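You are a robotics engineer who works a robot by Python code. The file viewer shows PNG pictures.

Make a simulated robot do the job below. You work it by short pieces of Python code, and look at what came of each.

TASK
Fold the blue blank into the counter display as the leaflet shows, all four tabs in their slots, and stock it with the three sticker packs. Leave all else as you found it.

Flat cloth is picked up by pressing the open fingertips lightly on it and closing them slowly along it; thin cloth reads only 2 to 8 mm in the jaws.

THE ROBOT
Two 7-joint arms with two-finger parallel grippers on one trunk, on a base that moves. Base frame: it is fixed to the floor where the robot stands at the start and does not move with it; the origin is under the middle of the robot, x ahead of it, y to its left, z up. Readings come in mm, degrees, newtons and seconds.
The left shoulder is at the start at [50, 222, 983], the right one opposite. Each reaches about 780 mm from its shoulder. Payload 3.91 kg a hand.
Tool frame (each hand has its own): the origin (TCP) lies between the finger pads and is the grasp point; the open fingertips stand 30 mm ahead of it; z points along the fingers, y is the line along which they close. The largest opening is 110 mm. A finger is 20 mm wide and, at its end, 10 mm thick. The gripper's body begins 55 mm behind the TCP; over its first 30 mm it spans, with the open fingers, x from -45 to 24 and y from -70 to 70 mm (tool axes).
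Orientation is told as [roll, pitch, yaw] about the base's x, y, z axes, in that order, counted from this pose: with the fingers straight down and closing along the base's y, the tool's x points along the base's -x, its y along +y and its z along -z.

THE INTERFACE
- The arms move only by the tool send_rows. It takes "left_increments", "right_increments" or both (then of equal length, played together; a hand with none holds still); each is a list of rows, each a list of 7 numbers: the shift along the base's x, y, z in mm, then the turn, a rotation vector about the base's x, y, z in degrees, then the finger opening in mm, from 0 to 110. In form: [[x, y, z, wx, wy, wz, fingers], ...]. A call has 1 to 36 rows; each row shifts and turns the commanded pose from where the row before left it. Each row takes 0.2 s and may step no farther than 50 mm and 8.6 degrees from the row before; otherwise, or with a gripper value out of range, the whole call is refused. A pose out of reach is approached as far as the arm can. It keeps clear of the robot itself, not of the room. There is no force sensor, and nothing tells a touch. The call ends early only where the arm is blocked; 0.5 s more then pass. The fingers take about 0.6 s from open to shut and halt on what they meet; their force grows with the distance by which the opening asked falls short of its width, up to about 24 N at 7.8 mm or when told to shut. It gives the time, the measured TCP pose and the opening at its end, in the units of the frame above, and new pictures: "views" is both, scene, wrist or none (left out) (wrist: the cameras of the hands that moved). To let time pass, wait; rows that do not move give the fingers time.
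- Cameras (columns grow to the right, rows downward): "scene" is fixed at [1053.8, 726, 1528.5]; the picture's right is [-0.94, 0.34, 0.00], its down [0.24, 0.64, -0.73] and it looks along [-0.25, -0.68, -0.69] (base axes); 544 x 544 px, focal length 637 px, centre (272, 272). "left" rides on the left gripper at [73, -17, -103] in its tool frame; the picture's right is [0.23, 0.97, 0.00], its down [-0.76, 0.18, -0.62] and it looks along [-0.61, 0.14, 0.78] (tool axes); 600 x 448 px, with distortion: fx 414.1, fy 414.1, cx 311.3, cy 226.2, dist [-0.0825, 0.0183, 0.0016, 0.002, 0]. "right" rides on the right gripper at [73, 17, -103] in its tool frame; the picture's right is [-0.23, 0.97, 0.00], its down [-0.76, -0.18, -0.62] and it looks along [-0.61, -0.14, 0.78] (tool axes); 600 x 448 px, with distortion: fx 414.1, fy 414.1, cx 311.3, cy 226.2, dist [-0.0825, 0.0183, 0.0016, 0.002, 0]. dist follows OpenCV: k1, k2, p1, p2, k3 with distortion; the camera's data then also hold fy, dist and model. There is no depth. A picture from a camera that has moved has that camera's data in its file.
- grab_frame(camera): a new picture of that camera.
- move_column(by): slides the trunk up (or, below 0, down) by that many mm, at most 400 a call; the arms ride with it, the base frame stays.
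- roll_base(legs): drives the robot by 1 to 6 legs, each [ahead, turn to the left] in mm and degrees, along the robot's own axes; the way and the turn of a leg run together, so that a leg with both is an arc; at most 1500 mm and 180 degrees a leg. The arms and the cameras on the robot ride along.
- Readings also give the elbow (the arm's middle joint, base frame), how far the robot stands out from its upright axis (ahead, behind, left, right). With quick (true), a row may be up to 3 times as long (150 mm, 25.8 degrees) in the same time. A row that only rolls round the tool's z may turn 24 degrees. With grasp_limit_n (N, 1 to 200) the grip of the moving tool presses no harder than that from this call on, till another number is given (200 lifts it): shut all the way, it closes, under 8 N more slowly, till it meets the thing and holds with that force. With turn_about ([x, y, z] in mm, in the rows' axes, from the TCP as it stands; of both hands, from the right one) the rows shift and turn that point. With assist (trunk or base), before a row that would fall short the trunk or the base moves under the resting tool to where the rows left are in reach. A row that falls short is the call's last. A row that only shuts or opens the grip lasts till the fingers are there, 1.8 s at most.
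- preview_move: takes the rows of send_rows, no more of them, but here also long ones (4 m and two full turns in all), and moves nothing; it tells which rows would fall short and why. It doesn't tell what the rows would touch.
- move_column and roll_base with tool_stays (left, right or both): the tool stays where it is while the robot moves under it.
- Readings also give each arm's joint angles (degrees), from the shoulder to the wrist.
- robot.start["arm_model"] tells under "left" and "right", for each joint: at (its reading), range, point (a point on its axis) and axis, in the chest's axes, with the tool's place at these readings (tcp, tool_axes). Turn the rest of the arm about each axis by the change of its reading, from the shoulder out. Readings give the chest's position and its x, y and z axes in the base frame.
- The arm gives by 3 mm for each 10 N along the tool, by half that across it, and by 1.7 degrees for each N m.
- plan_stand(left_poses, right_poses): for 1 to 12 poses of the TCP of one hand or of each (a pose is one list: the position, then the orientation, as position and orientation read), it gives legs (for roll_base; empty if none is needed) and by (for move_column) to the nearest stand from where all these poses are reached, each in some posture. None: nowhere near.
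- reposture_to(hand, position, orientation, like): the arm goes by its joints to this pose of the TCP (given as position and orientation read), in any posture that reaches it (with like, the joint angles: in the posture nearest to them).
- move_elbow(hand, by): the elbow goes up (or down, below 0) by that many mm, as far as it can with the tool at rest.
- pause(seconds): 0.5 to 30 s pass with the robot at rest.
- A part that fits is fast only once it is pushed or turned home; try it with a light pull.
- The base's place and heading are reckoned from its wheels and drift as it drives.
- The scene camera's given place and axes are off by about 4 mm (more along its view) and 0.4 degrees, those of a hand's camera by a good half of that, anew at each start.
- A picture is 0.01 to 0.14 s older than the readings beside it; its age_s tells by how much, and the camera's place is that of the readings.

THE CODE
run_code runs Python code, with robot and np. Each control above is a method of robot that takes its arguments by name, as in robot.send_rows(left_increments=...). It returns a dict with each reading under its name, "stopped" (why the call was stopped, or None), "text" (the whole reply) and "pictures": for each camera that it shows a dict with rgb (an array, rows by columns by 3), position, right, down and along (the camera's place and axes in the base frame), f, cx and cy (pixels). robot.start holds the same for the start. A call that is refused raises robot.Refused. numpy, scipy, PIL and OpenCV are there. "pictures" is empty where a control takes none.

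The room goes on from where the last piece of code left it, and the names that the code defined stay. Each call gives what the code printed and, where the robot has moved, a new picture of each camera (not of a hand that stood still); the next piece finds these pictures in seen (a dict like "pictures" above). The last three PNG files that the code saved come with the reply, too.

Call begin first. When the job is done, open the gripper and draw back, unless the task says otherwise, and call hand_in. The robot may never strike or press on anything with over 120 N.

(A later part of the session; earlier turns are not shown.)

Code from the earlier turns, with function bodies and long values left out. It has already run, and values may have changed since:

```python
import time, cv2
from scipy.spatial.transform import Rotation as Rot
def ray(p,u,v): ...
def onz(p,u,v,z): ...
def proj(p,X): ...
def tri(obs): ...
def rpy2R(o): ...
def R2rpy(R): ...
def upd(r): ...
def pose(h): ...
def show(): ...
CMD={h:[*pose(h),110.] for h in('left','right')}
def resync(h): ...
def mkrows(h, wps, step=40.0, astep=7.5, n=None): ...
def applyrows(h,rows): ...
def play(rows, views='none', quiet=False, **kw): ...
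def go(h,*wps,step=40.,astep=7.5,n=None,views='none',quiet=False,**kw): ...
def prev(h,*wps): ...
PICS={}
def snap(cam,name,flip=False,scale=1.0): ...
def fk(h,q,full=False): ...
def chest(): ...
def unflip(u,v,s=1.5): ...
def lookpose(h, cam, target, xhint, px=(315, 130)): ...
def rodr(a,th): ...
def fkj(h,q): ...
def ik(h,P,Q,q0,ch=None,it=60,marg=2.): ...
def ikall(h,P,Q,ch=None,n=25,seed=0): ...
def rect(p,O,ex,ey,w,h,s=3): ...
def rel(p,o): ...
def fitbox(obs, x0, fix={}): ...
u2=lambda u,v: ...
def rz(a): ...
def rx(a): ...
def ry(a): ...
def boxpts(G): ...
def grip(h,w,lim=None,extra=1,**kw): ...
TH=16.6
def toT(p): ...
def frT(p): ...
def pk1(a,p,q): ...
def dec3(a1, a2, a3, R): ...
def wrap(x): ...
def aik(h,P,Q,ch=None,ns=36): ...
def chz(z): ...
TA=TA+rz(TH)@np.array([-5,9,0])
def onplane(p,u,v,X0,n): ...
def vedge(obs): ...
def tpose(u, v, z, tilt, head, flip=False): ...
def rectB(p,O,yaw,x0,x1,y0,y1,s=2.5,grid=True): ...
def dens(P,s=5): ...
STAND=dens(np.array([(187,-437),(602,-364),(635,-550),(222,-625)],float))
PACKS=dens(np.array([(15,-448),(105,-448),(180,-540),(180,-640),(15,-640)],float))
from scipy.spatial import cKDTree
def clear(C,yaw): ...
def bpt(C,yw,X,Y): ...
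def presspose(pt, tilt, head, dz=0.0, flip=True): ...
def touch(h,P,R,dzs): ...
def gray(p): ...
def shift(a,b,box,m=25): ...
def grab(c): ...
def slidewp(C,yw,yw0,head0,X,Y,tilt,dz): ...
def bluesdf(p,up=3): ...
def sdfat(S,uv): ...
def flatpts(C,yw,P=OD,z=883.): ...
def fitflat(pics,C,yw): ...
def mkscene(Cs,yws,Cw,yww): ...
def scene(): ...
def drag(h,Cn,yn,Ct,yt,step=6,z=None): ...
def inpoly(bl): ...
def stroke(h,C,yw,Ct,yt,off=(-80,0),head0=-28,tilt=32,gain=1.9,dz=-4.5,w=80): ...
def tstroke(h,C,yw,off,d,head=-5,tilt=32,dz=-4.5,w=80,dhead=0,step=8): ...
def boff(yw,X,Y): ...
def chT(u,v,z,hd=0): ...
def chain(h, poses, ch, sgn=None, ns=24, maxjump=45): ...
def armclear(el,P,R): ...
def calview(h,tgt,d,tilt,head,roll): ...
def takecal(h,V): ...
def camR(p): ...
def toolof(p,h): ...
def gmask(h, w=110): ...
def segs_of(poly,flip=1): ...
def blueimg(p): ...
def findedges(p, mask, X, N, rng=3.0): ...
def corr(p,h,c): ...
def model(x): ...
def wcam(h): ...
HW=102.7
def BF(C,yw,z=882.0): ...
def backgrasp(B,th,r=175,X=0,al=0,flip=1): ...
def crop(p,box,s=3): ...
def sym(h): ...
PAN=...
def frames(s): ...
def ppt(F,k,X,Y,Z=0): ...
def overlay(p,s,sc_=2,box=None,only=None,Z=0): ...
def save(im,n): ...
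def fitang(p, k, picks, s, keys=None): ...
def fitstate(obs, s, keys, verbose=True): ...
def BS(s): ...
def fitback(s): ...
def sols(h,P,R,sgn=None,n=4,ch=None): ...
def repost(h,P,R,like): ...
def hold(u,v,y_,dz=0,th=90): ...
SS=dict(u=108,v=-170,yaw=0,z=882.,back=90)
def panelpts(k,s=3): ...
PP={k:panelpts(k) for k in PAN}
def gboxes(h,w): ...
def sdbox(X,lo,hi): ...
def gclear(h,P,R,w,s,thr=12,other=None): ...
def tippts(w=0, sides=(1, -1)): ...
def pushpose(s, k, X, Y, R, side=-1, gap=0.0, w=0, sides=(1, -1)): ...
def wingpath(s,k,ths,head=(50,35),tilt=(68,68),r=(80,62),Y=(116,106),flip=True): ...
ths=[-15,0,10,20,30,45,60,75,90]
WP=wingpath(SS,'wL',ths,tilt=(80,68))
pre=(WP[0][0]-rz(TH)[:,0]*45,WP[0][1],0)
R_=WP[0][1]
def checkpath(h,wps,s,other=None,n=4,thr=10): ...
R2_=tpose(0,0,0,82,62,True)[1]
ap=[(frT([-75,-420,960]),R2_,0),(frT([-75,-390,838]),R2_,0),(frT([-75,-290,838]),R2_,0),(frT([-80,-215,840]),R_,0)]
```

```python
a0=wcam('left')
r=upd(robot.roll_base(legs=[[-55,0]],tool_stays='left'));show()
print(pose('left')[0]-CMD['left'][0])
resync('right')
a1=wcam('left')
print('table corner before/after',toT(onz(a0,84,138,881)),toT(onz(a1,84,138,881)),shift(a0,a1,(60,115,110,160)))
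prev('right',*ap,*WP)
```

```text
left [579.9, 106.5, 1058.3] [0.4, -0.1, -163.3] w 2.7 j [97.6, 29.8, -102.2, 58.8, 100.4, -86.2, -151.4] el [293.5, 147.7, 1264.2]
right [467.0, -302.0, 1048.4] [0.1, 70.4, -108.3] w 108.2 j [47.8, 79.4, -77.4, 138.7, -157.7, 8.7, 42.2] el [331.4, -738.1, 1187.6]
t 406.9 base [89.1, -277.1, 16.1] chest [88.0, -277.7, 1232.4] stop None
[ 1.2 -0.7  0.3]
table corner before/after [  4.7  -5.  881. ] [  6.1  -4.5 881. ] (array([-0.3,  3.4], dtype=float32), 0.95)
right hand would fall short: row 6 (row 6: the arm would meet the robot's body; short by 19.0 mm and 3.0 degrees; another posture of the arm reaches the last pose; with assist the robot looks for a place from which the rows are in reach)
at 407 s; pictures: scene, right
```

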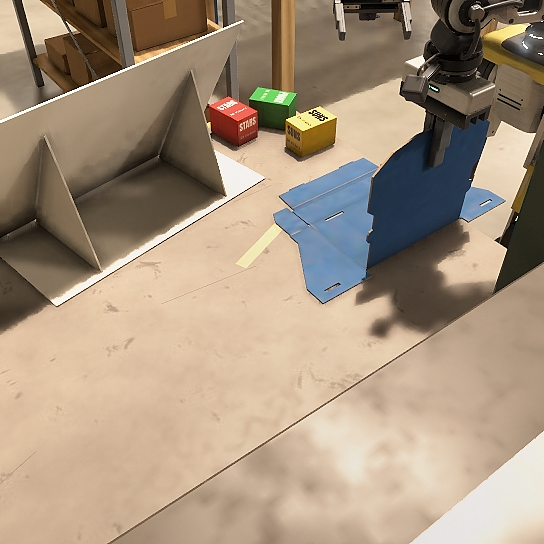

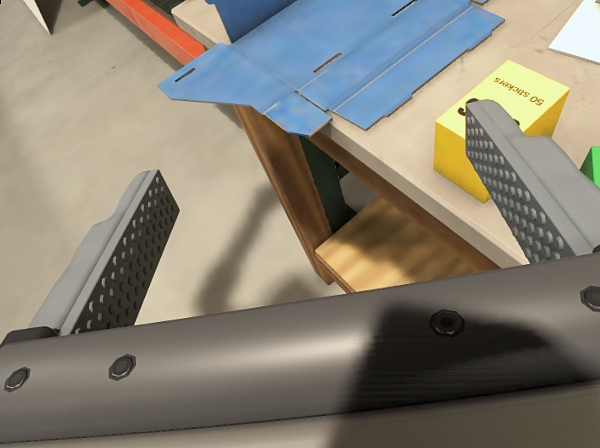

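```python
for P,R,*_ in ap+[WP[1],WP[-1]]: print(toT(P),sols('right',P,R,-1,5))
```

```text
[ -75. -420.  960.] [([59, 50, -105, 112, -92, -20, -31], 32, [-252.0, -826.0, 1120.0]), ([46, 50, -89, 112, -101, -12, -27], 32, [-279.0, -829.0, 1090.0]), ([22, 46, -60, 112, 117, -6, 104], 32, [-334.0, -814.0, 1034.0]), ([13, 41, -48, 112, 98, -14, 118], 32, [-360.0, -796.0, 1008.0]), ([6, 35, -38, 112, 91, -23, 120], 32, [-384.0, -773.0, 985.0])]
[ -75. -390.  838.] [([41, 35, -98, 86, -120, -27, -12], 44, [-261.0, -766.0, 1037.0]), ([1, 18, -33, 86, 111, -31, 79], 41, [-405.0, -692.0, 946.0]), ([5, 23, -42, 86, 124, -25, 72], 40, [-385.0, -716.0, 956.0]), ([49, 33, -110, 86, -108, -33, -18], 37, [-235.0, -760.0, 1056.0]), ([-3, 12, -25, 86, 101, -38, 82], 35, [-420.0, -665.0, 939.0])]
[ -75. -290.  838.] [([38, 19, -94, 79, -107, -21, -28], 42, [-250.0, -693.0, 1005.0]), ([44, 18, -104, 79, -96, -27, -32], 41, [-227.0, -689.0, 1023.0]), ([31, 19, -84, 79, -123, -15, -20], 41, [-274.0, -692.0, 988.0]), ([13, 13, -55, 79, 130, -13, 66], 34, [-348.0, -662.0, 949.0]), ([51, 16, -114, 79, -88, -34, -32], 33, [-205.0, -680.0, 1042.0])]
[ -80. -215.  840.] [([34, 5, -94, 74, -68, -31, -68], 28, [-258.0, -618.0, 985.0]), ([28, 5, -85, 74, -72, -25, -73], 28, [-282.0, -618.0, 971.0]), ([40, 4, -102, 74, -64, -36, -64], 27, [-236.0, -614.0, 1001.0]), ([22, 4, -77, 74, -75, -19, -77], 27, [-306.0, -613.0, 958.0]), ([46, 2, -111, 74, -59, -41, -59], 25, [-216.0, -607.0, 1019.0])]
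[ -92.6 -196.1  875.6] [([39, 4, -98, 81, -54, -37, -78], 27, [-239.0, -612.0, 999.0]), ([33, 4, -90, 81, -56, -31, -85], 27, [-263.0, -614.0, 981.0]), ([26, 4, -82, 81, -57, -26, -92], 27, [-289.0, -612.0, 966.0]), ([45, 2, -106, 81, -51, -42, -72], 25, [-216.0, -606.0, 1019.0]), ([20, 2, -74, 81, -56, -20, -102], 25, [-317.0, -605.0, 954.0])]
[ -25.5 -195.8  949. ] [([53, -2, -93, 86, -13, -56, -101], 21, [-189.0, -583.0, 1051.0]), ([46, -2, -86, 86, -16, -54, -109], 21, [-210.0, -583.0, 1027.0]), ([59, -3, -100, 86, -10, -57, -93], 20, [-171.0, -580.0, 1078.0]), ([39, -3, -79, 86, -18, -52, -117], 20, [-234.0, -578.0, 1005.0]), ([66, -4, -107, 86, -7, -58, -85], 19, [-157.0, -572.0, 1105.0])]
at 407 s; pictures: none, as the robot has not moved
```

```python
Ph=frT([-90,-440,1100])
go('right',(Ph,R2_,0))
s=sols('right',Ph,R2_,-1,8);print(s)
```

```text
right [ 468.9 -217.3 1101.3] [   0.2   81.7 -101.2] w 0.1 err [-0.2  0.9  1.3] [-0.3  0.   0. ] j [46.0, 60.9, -66.9, 133.4, -142.8, 11.3, 27.2]
[([91, 60, -118, 134, -58, -18, -48], 10, [-263.0, -862.0, 1229.0]), ([73, 63, -98, 134, -36, -11, -74], 10, [-281.0, -869.0, 1187.0]), ([53, 63, -76, 134, 16, -9, -130], 10, [-299.0, -867.0, 1146.0]), ([10, 38, -24, 134, 69, -39, 159], 10, [-365.0, -787.0, 1000.0]), ([6, 29, -17, 134, 68, -48, 154], 10, [-377.0, -751.0, 975.0]), ([4, 20, -12, 134, 68, -57, 150], 10, [-386.0, -711.0, 955.0]), ([2, 11, -7, 134, 66, -65, 146], 10, [-392.0, -668.0, 943.0]), ([2, 2, -3, 134, 64, -74, 142], 10, [-396.0, -623.0, 937.0])]
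at 408 s; pictures: scene, right
```

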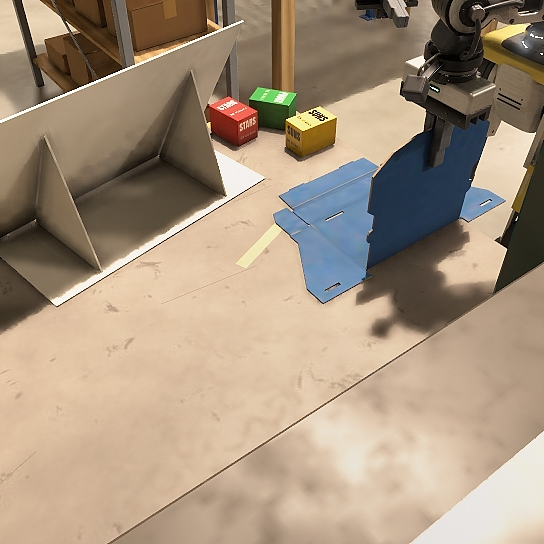

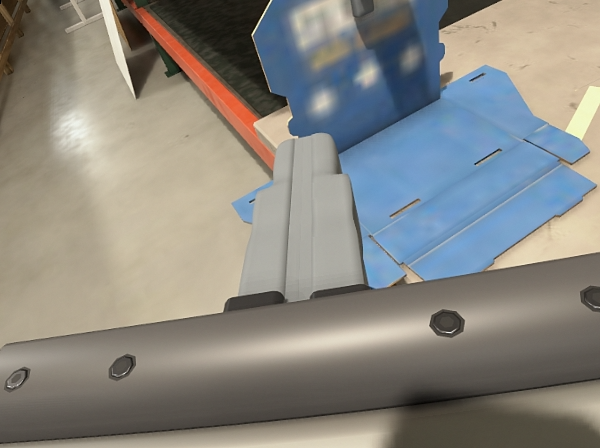

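```python
repost('right',Ph,R2_,s[0][0])
prev('right',*ap,*WP)
```

```text
None [88.5, 60.9, -115.2, 133.4, -56.2, -16.8, -49.9] [ 0.5 -0.1 -1. ]
every row is in reach
at 410 s; pictures: scene
```

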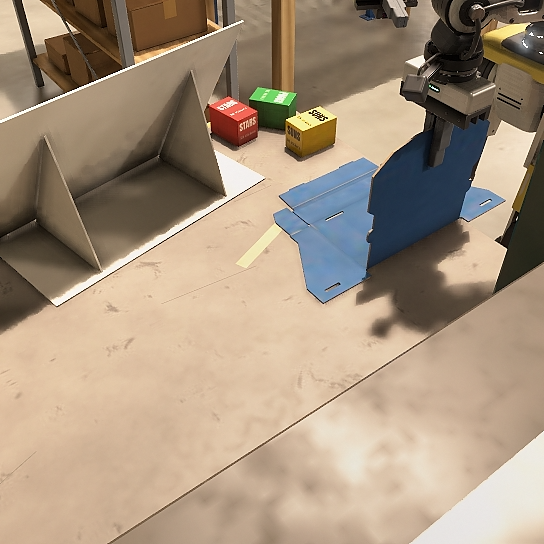

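```python
go('right',*ap,step=25)
go('right',WP[0],step=10)
def wp1(k,ths,s=None,**kw): return wingpath(s or SS,k,ths,tilt=(80,68),**kw)
go('right',*wp1('wL',np.arange(-10,71,5)),step=8)
p=wcam('right');save(overlay(p,dict(SS,wL=70)),'o1');save(overlay(scene(),dict(SS,wL=70),4,(260,60,544,330)),'o2')
```

```text
right [414.5  -1.  841.7] [   0.3   80.1 -113.3] w 0.1 err [ 0.1 -1.3  1.7] [ 0.1 -0.1 -0.2] j [38.5, 4.4, -100.0, 73.7, -64.6, -34.9, -65.0]
right [402.9  15.6 855.8] [   0.    80.1 -113.4] w 0.1 err [-0.4  0.7  1.6] [ 0.1 -0.  -0. ] j [39.6, 2.2, -100.9, 75.0, -59.2, -36.8, -69.6]
right [440.3  28.6 943.4] [   0.2   70.8 -124.8] w 0.1 err [-0.9  1.1  0.6] [ 0.1 -0.1  0.1] j [50.6, -0.2, -95.2, 88.6, -19.1, -53.8, -98.4]
at 419 s; pictures: scene, right, o1.png, o2.png
```

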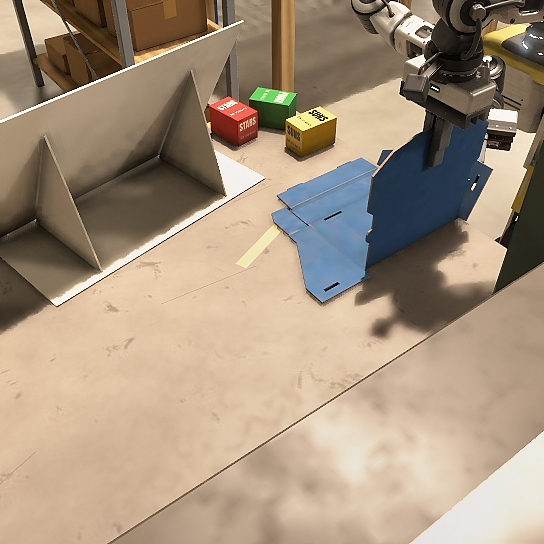

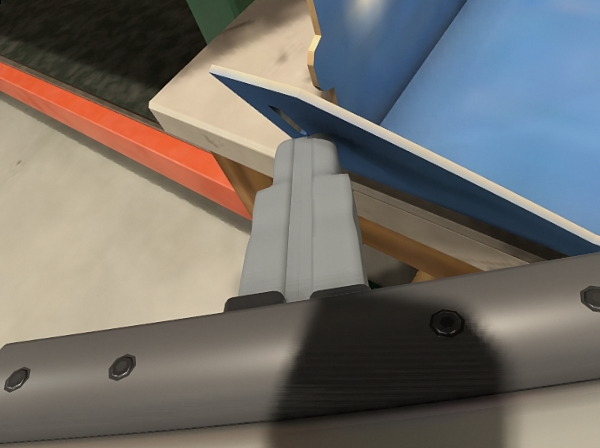

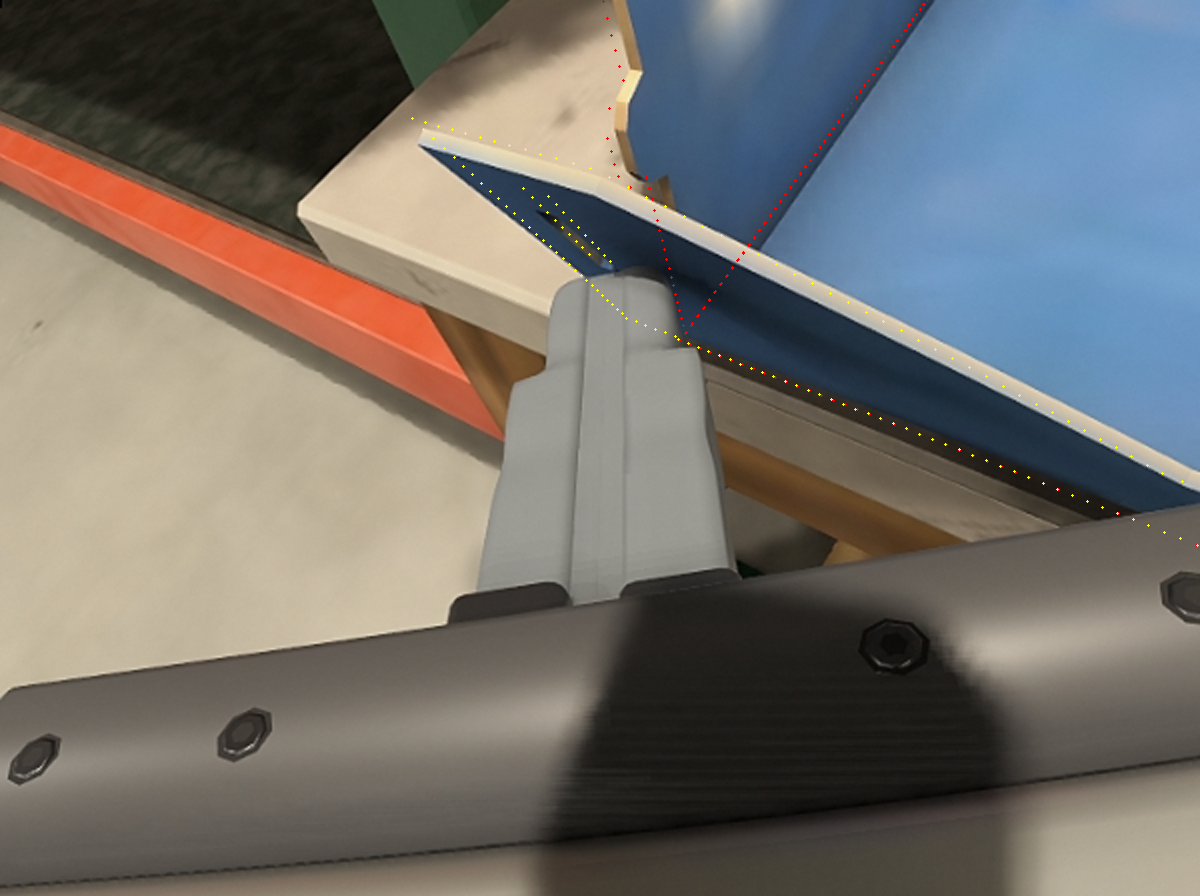

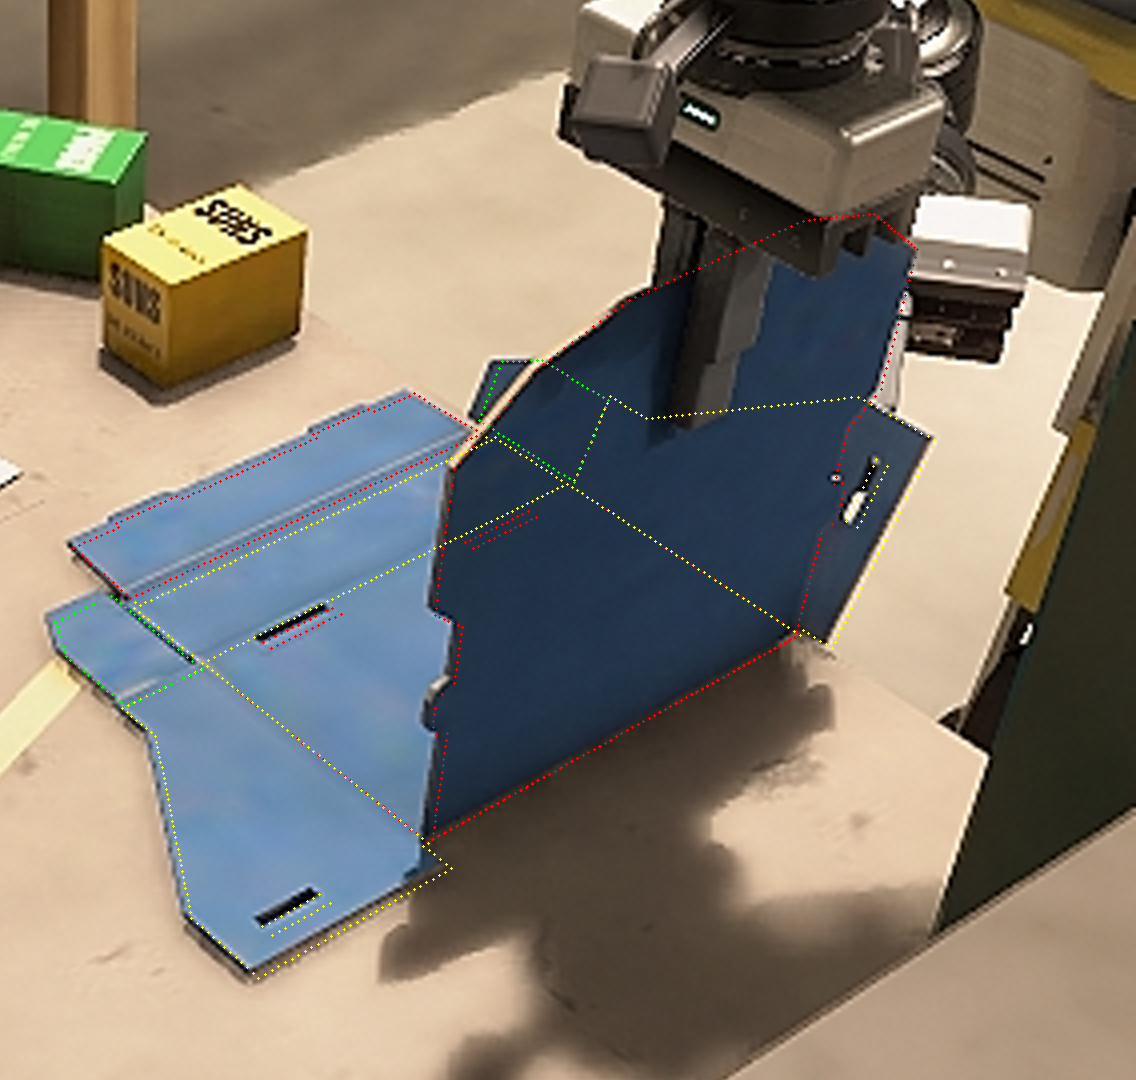

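```python
go('left',hold(108,-170,0,-2))
ims=[]
for th in(78,85):
    go('right',*wp1('wL',[th]),step=3);p=wcam('right');PICS['w%d'%th]=p;ims.append(np.array(crop(p,(230,10,400,170),4)))
save(np.hstack(ims),'o1');save(np.array(crop(scene(),(420,130,520,240),8)),'o2')
```

```text
left [ 581.1  107.2 1059.1] [   0.8    0.2 -163.1] w 2.7 err [ 2.4 -0.   3.1] [-0.7 -0.4  0.3] j [97.5, 30.0, -102.0, 58.9, 100.4, -85.8, -151.2]
right [447.5  29.8 947. ] [  -0.1   69.6 -126.3] w 0.1 err [-1.9  0.2  2.1] [0.  0.  0.2] j [51.5, -0.6, -94.4, 88.0, -16.5, -54.6, -99.4]
right [455.2  32.1 948.8] [   0.4   68.8 -127. ] w 0.1 err [-0.9 -0.2  1.3] [ 0.  -0.2  0.2] j [52.3, -1.4, -93.8, 86.7, -14.5, -55.2, -100.2]
at 422 s; pictures: scene, right, o1.png, o2.png
```

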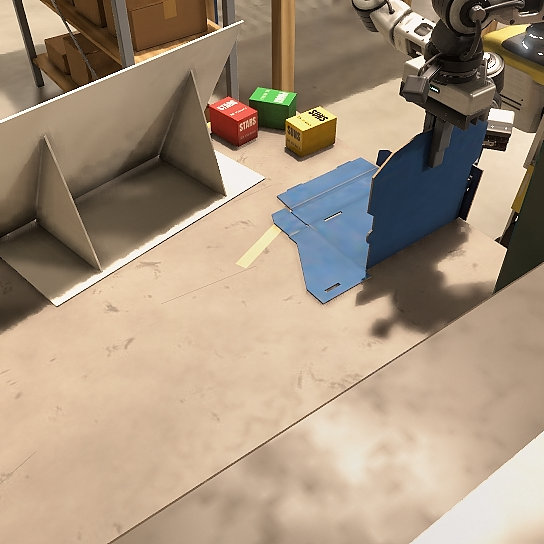

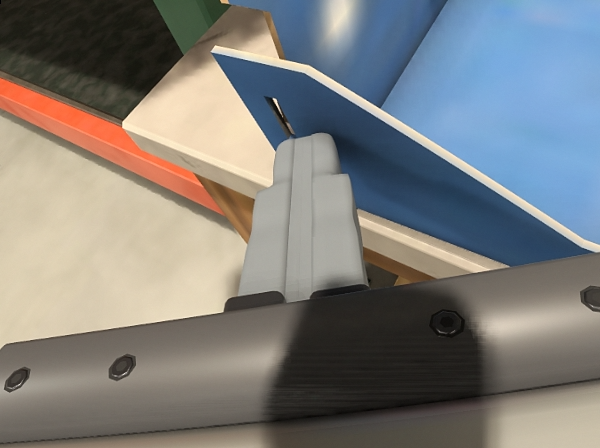

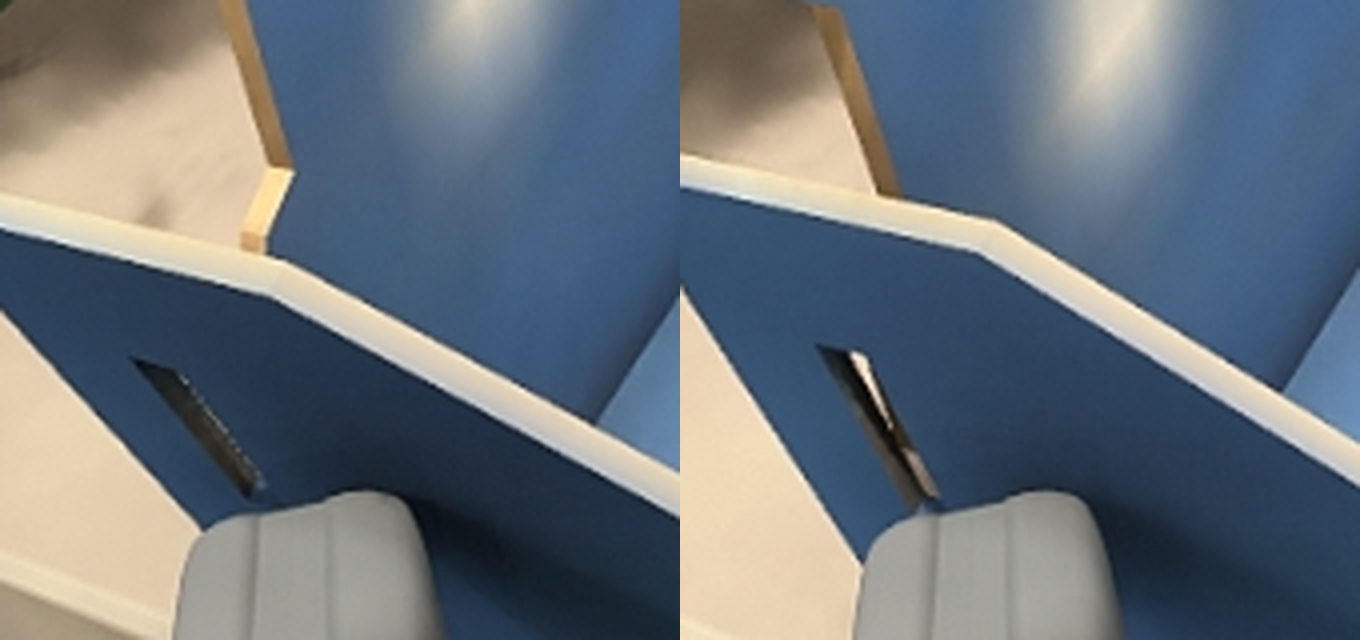

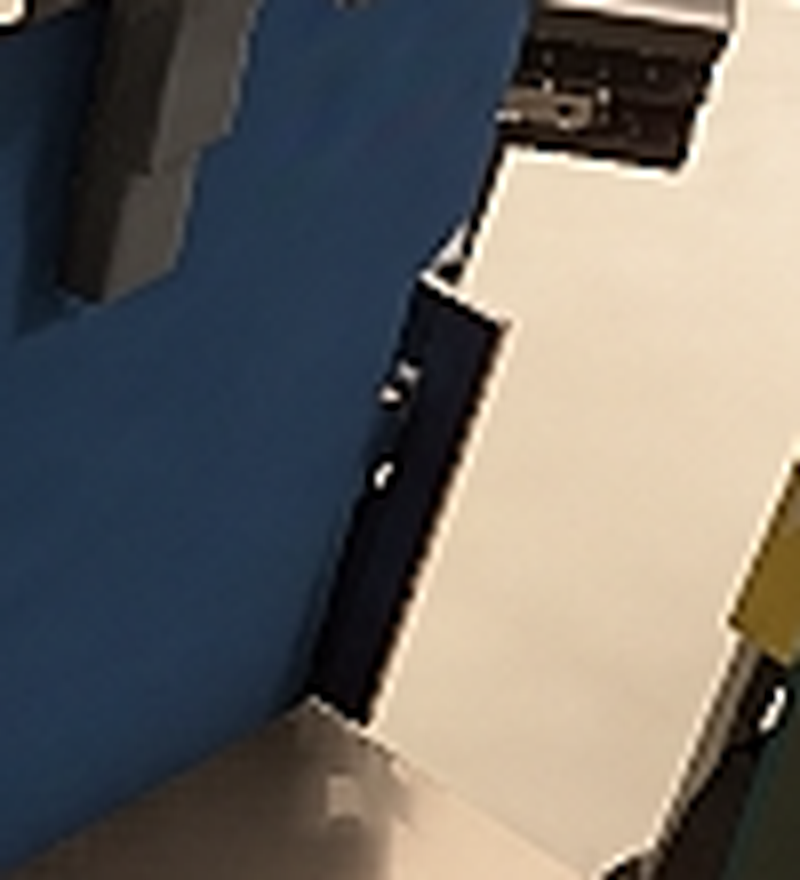

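```python
ims=[]
for th in(88,91,94):
    go('right',*wp1('wL',[th]),step=2);p=wcam('right');PICS['w%d'%th]=p;ims.append(np.array(crop(p,(220,0,350,160),4)))
save(np.hstack(ims),'o1');save(np.array(crop(scene(),(420,130,520,240),8)),'o2')
```

```text
right [455.8  32.9 948.8] [  -0.6   68.1 -128.3] w 0.1 err [-3.3 -0.5  0.4] [0.  0.3 0.3] j [52.5, -1.6, -93.4, 86.5, -13.3, -55.5, -100.6]
right [460.9  34.2 949.7] [  -0.6   68.  -128.7] w 0.1 err [-1.3 -0.4  0.5] [0.1 0.2 0.3] j [52.8, -1.8, -93.2, 85.9, -12.9, -55.4, -100.6]
right [464.2  35.3 949.8] [  -0.6   68.1 -128.7] w 0.1 err [-1.2 -0.4 -0.1] [0.2 0.1 0.3] j [52.9, -1.9, -93.0, 85.2, -12.8, -54.9, -100.6]
at 424 s; pictures: scene, right, o1.png, o2.png
```

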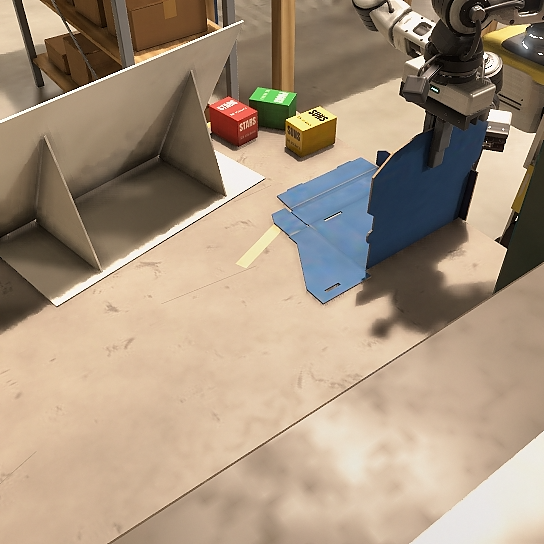

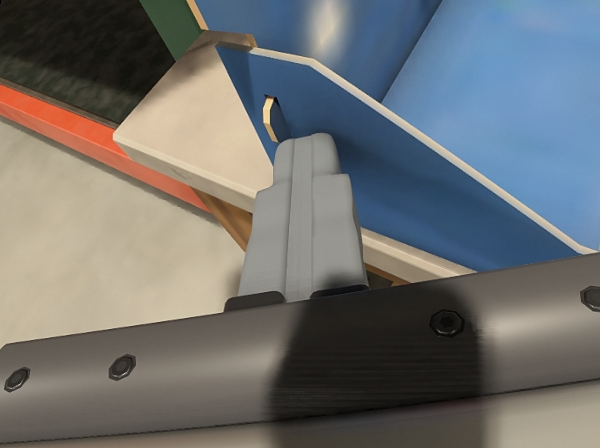

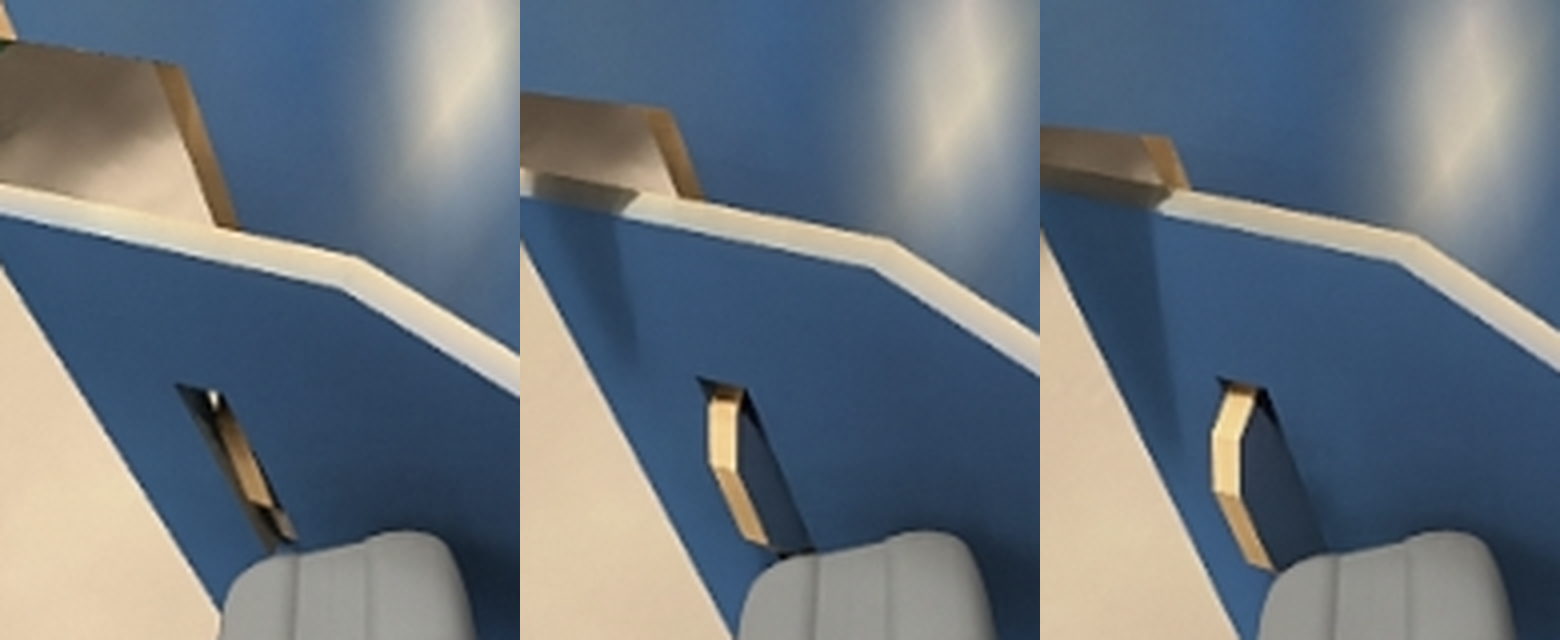

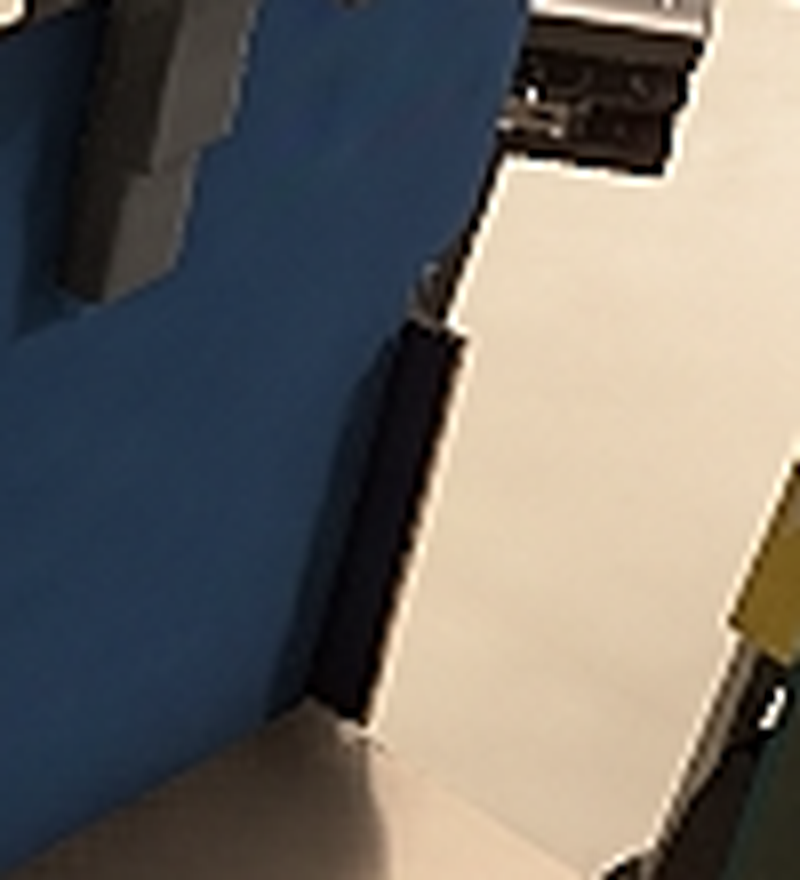

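```python
ims=[]
for th in(96,88,80):
    go('right',*wp1('wL',[th]),step=2);upd(robot.pause(seconds=0.6));p=wcam('right');PICS['w%d'%th]=p;ims.append(np.array(crop(p,(220,0,350,160),4)))
save(np.hstack(ims),'o1')
```

```text
right [464.3  35.6 950.5] [  -0.8   68.1 -128.8] w 0.1 err [-3.2 -0.8  0.1] [0.3 0.2 0.3] j [53.1, -2.0, -93.0, 85.1, -12.5, -54.7, -100.8]
right [458.5  33.9 947.7] [  -0.5   68.2 -128.8] w 0.1 err [-0.6  0.5 -0.7] [ 0.1  0.2 -0.3] j [52.4, -1.8, -93.4, 86.2, -13.6, -55.9, -100.4]
right [450.1  29.1 947.5] [  -0.3   69.3 -126.9] w 0.1 err [-1.2 -1.2  1.8] [0.  0.1 0.1] j [51.7, -0.9, -94.1, 87.5, -15.8, -54.9, -99.7]
at 429 s; pictures: scene, right, o1.png
```

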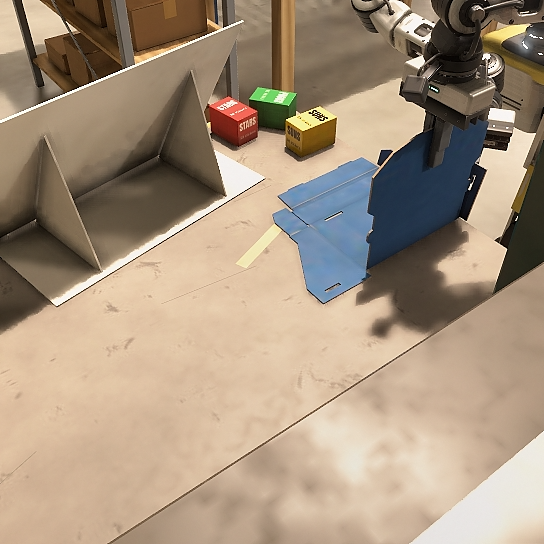

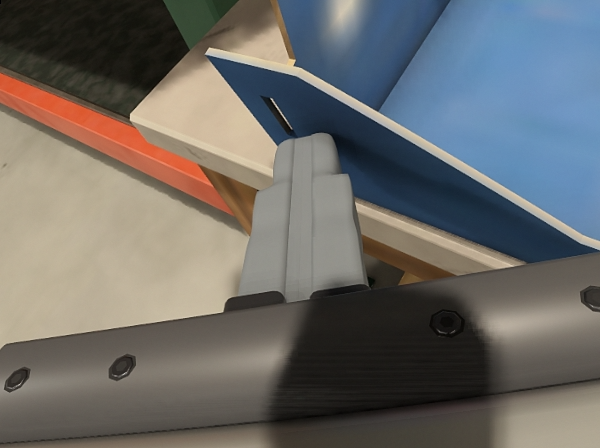

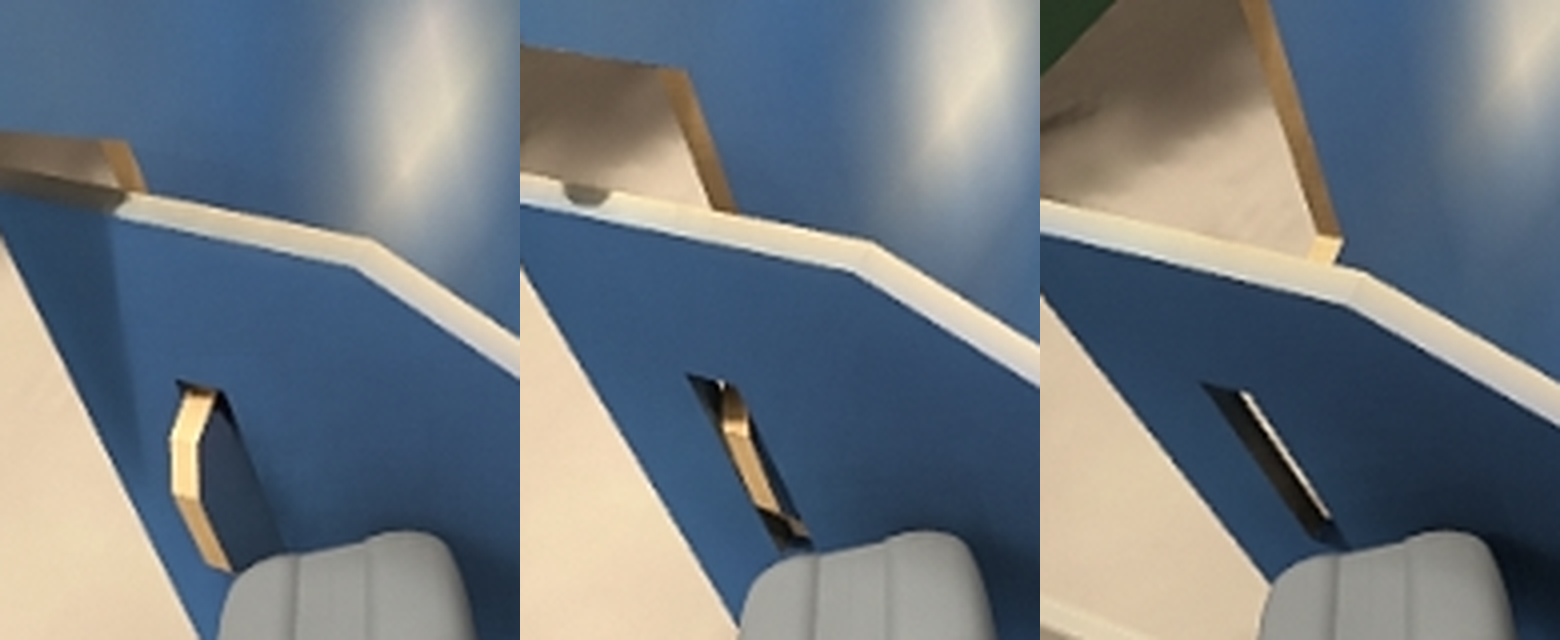

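```python
def restview(k,name):
    go('right',*wp1(k,[70,60,50,42]),step=6,quiet=True);upd(robot.pause(seconds=1))
    P,R,_=CMD['right'];go('right',(P-R[:,2]*25+[0,0,25],R),quiet=True)
    PICS[name]=wcam('right');PICS[name+'s']=scene()
    go('right',(P,R),quiet=True)
restview('wL','t0')
go('right',*wp1('wL',[50,60,70,80,85,88,91,94,96]),step=4)
upd(robot.pause(seconds=30));PICS['t_in']=wcam('right')
go('right',*wp1('wL',[90,80]),step=4,quiet=True)
restview('wL','t1')
save(np.hstack([PICS[n]['rgb'][:300,100:500] for n in('t0','t_in','t1')]),'o2')
save(np.vstack([overlay(PICS[n],dict(SS,u=110,wL=55),2,(0,0,600,260),only=['wL','base']) for n in('t0','t1')]),'o1')
```

```text
right [463.8  36.5 949.2] [  -0.4   67.8 -128.6] w 0.1 err [-3.7  0.1 -1.2] [-0.1  0.2  0.2] j [52.8, -2.0, -92.6, 85.0, -12.3, -54.7, -101.4]
at 474 s; pictures: scene, right, o2.png, o1.png
```

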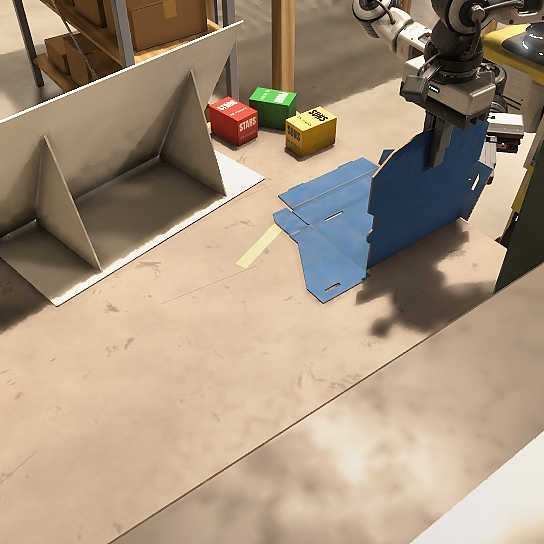

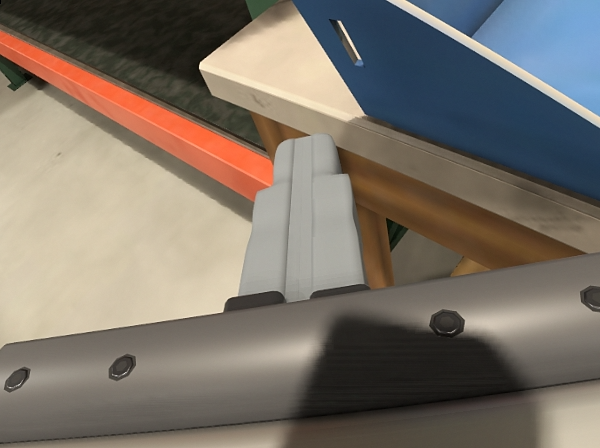

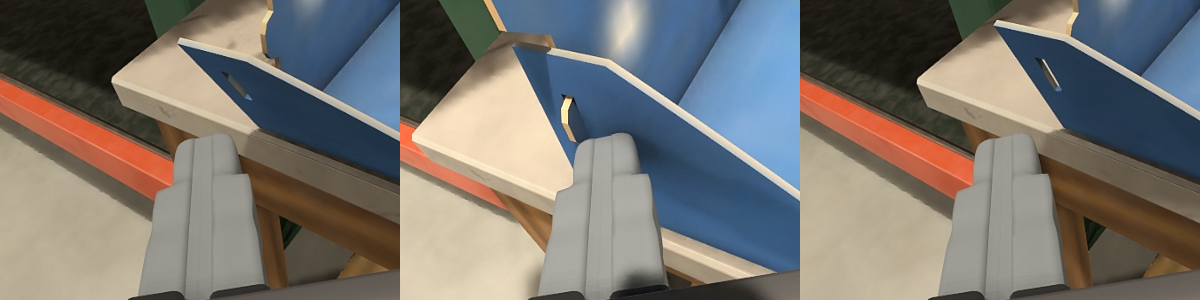

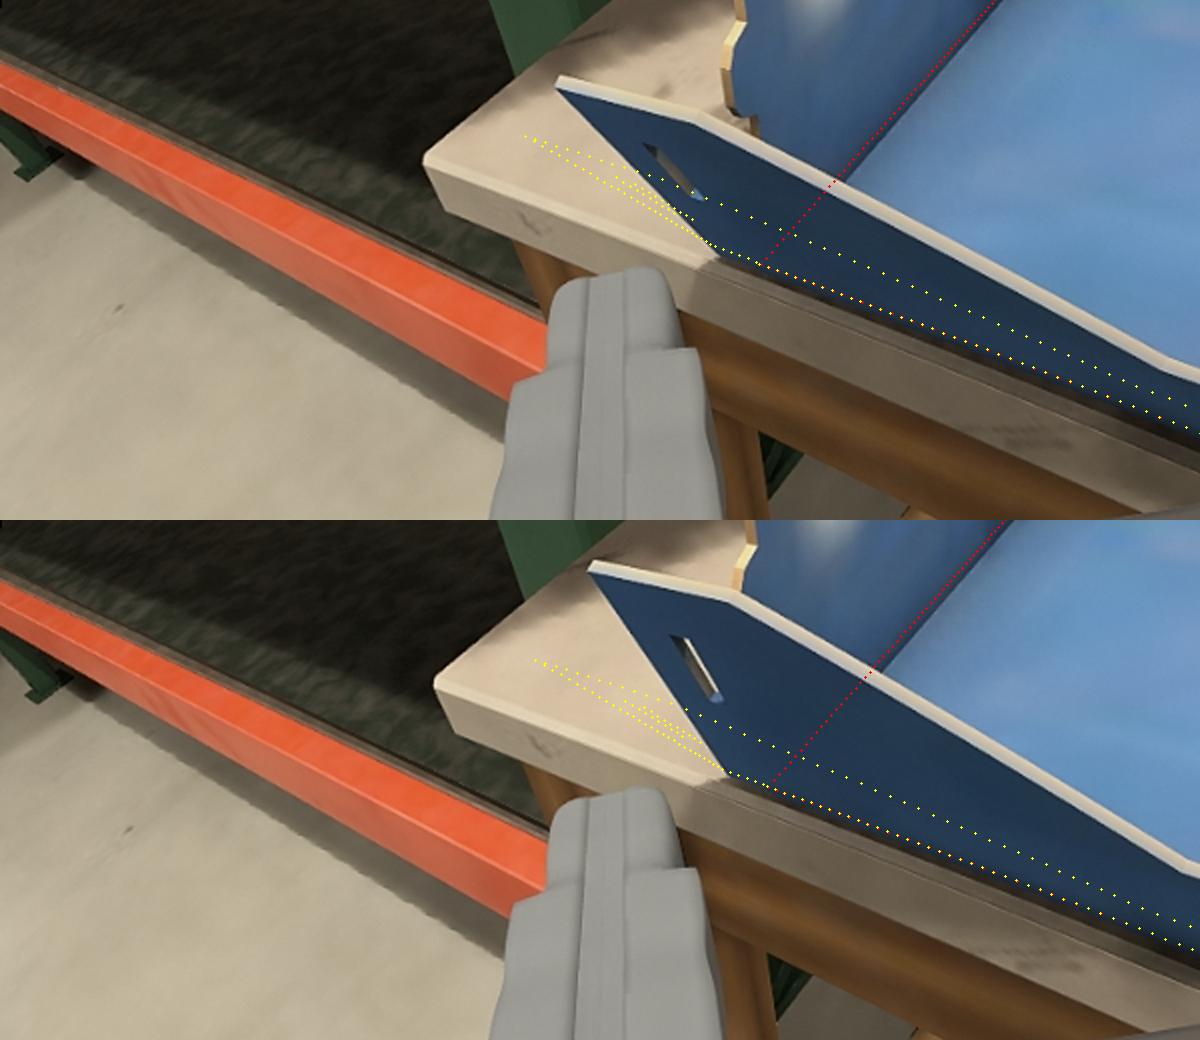

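```python
S0=fitstate([(PICS['t0'],2,[('wL',-196.5,146,558,82),('wL',-196.5,109,697,118),('wL',-102,146,720,256),('back',-99.5,205,743,24)])],dict(SS,wL=70),['u','v','wL'])
S1=fitstate([(PICS['t1'],2,[('wL',-196.5,146,591,47),('wL',-196.5,109,735,77),('wL',-102,146,728,254),('back',-99.5,205,752,25)])],dict(SS,wL=70),['u','v','wL'])
go('right',*wp1('wL',[50,60,70,80,85,88,91,94,96]),step=4)
for i in range(4): upd(robot.pause(seconds=30))
PICS['t_in']=wcam('right')
go('right',*wp1('wL',[90,80]),step=4,quiet=True)
restview('wL','t2')
save(overlay(PICS['t2'],dict(S1,wL=85),2,(0,0,600,260),only=['wL','base']),'o1')
```

```text
{'u': 108.38, 'v': -172.27, 'yaw': 0, 'z': 882.0, 'back': 90, 'wL': 63.4} res [-1.7 -0.6  0.5  0.3  0.6 -1.  -0.   1. ]
{'u': 109.71, 'v': -172.18, 'yaw': 0, 'z': 882.0, 'back': 90, 'wL': 68.94} res [-0.8 -1.2 -0.6  0.   1.5 -0.1  1.   1.4]
right [465.1  35.7 950.4] [  -0.5   67.8 -128.5] w 0.1 err [-2.4 -0.7  0. ] [-0.   0.3  0.4] j [53.3, -2.1, -93.0, 84.9, -12.2, -54.5, -100.9]
at 604 s; pictures: scene, o1.png
```

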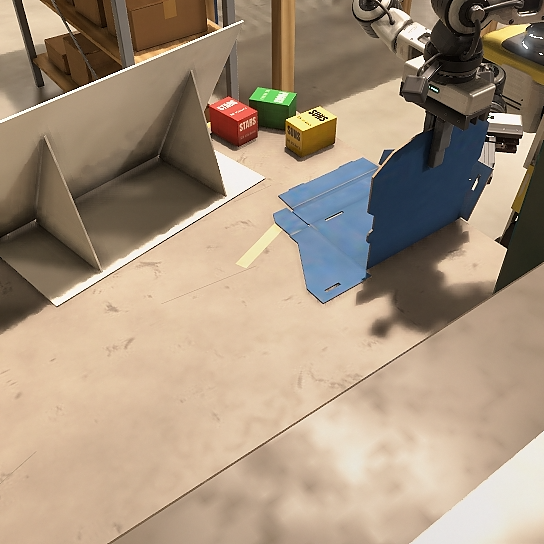

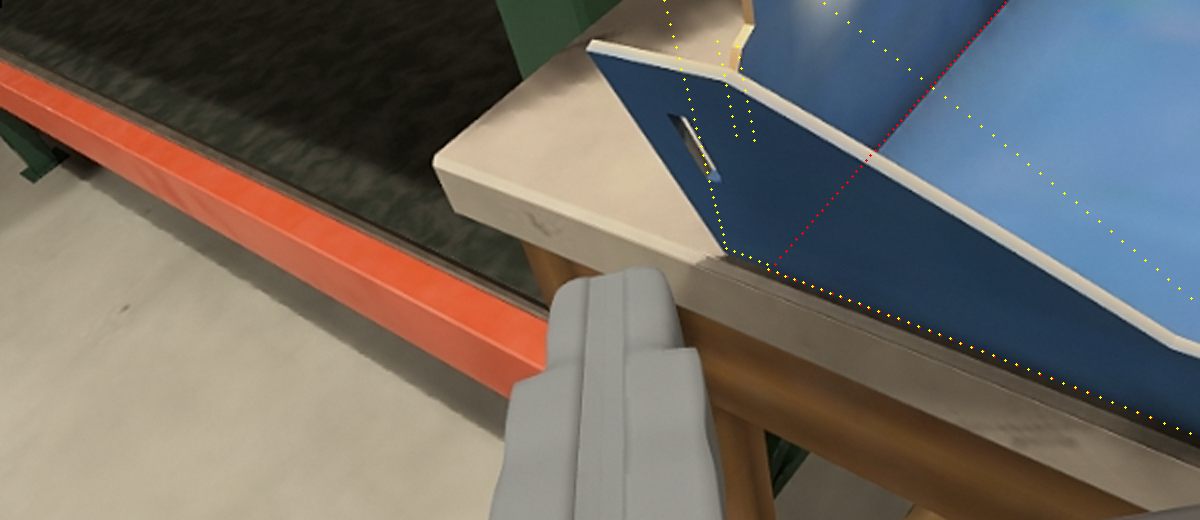

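```python
P,R,_=CMD['right'];go('right',(P-R[:,2]*25+[0,0,25],R),quiet=True)
a=wcam('right');upd(robot.pause(seconds=30));b=wcam('right')
print('wing tip shift',shift(a,b,(285,10,330,45),10),'table',shift(a,b,(205,60,245,110),10))
go('right',(frT([-130,-300,1000]),None),tpose(-130,-450,1050,75,55,True))
SS=dict(SS,wL=69)
turn=[hold(108,-190,30,1),hold(100,-205,60,1),hold(100,-210,90,1),hold(100,-215,120,1),hold(104,-215,150,1),hold(108,-215,180,1)]
def cardclear(s):
    F=frames(s);T=np.vstack([(PP[k][::3]@F[k][1].T+F[k][0]-TA)@rz(TH) for k in PAN])
    return [round(float(sdbox(T,(138,45,0),(220,115,3000)).min())),round(float(cKDTree(STAND).query(T[:,:2])[0].min())),round(float(cKDTree(PACKS).query(T[:,:2])[0].min()))]
for u,v,y_ in[(108,-190,30),(100,-205,60),(100,-210,90),(100,-215,120),(104,-215,150),(108,-215,180)]: print(y_,cardclear(dict(SS,u=u,v=v,yaw=y_)),gclear('right',*pose('right'),0,dict(SS,u=u,v=v,yaw=y_),30))
prev('left',*turn)
```

```text
wing tip shift (array([-0.1,  0.9], dtype=float32), 0.99) table (array([-0.2,  0.6], dtype=float32), 0.99)
right [ 433.1 -236.7 1053.4] [  -0.1   74.7 -108.5] w 0.1 err [-0.5  2.5  3.4] [-0.3  0.1 -0. ] j [63.2, 64.8, -98.3, 142.0, -19.0, -25.3, -98.4]
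30 [123, 38, 36] {}
60 [67, 33, 90] {}
90 [64, 96, 101] {}
120 [56, 100, 110] {}
150 [29, 126, 175] {}
180 [44, 183, 207] {}
every row is in reach
at 637 s; pictures: scene, right
```

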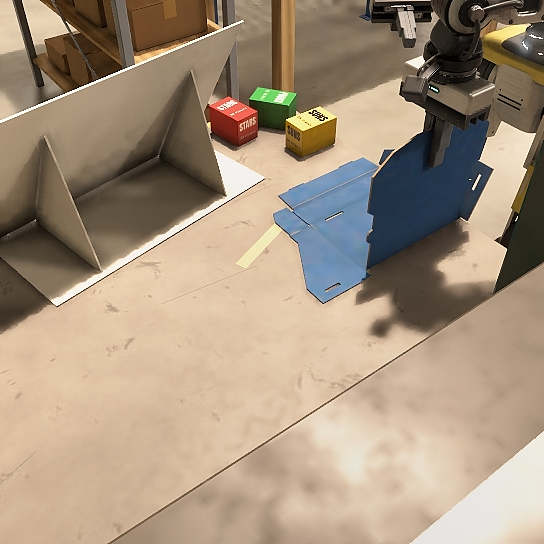

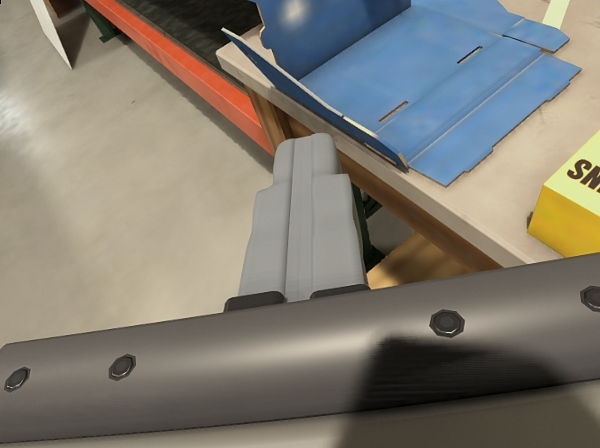

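```python
go('left',*turn,step=8,astep=4)
go('left',hold(108,-215,180,-1))
SS=dict(SS,u=108,v=-215,yaw=180)
save(overlay(wcam('right'),SS),'o1');save(overlay(scene(),SS,4,(230,60,544,330)),'o2')
WP=wp1('wR',ths)
for th,(P,R) in zip(ths,WP): print(th,toT(P),gclear('right',P,R,0,dict(SS,wR=max(th,0)),other=('left',*pose('left'),2)))
ap=[(frT([-85,-380,960]),R2_,0),(frT([-80,-350,840]),R2_,0),(frT([-82,-260,840]),WP[0][1],0)]
prev('right',*ap,*WP);print(checkpath('right',ap+[WP[0]],SS,thr=20))
```

```text
left [ 599.6   43.7 1060.7] [ 0.4 -0.1 16.8] w 2.7 err [ 2.  -0.2  1.7] [0.4 0.  0.2] j [101.4, 20.6, -110.2, 57.5, 107.4, -82.6, 34.6]
left [ 599.3   42.8 1059.2] [ 0.5 -0.1 16.8] w 2.7 err [ 1.7 -1.1  2.2] [0.5 0.  0.2] j [101.4, 20.6, -110.2, 57.6, 107.2, -82.5, 34.7]
-15 [ -86.5 -233.2  854.2] {}
0 [ -92.6 -231.5  875.6] {'tip+:wR': -3.7, 'tip-:wR': -3.5, 'fin+:wR': -5.9, 'fin-:wR': 0.5}
10 [ -94.2 -229.8  889.5] {'tip+:wR': -1.9, 'tip-:wR': -0.6, 'fin+:wR': -3.4, 'fin-:wR': 2.9}
20 [ -93.1 -228.3  903.6] {'tip+:wR': -0.4, 'tip-:wR': 1.8, 'fin+:wR': -1.3, 'fin-:wR': 5.9}
30 [ -87.7 -226.   916.4] {'tip+:wR': -0.8, 'tip-:wR': 2.5, 'fin+:wR': 0.4, 'fin-:wR': 7.9}
45 [ -73.8 -221.3  930.6] {'tip+:wR': -0.8, 'tip-:wR': 3.0, 'fin+:wR': 4.1, 'fin-:wR': 11.8}
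60 [ -57.6 -216.9  939.6] {'tip+:wR': -0.9, 'tip-:wR': 3.5, 'fin+:wR': 8.2}
75 [ -41.1 -212.6  943.6] {'tip+:wR': -1.1, 'tip-:wR': 3.8}
90 [ -25.5 -211.3  949. ] {'tip+:wR': -0.9, 'tip-:wR': 3.9}
every row is in reach
{'fin+:wR': 14.8, 'fin-:wR': 15.0, 'tip+:wR': 16.9, 'tip-:wR': 16.9}
at 648 s; pictures: scene, left, o1.png, o2.png
```

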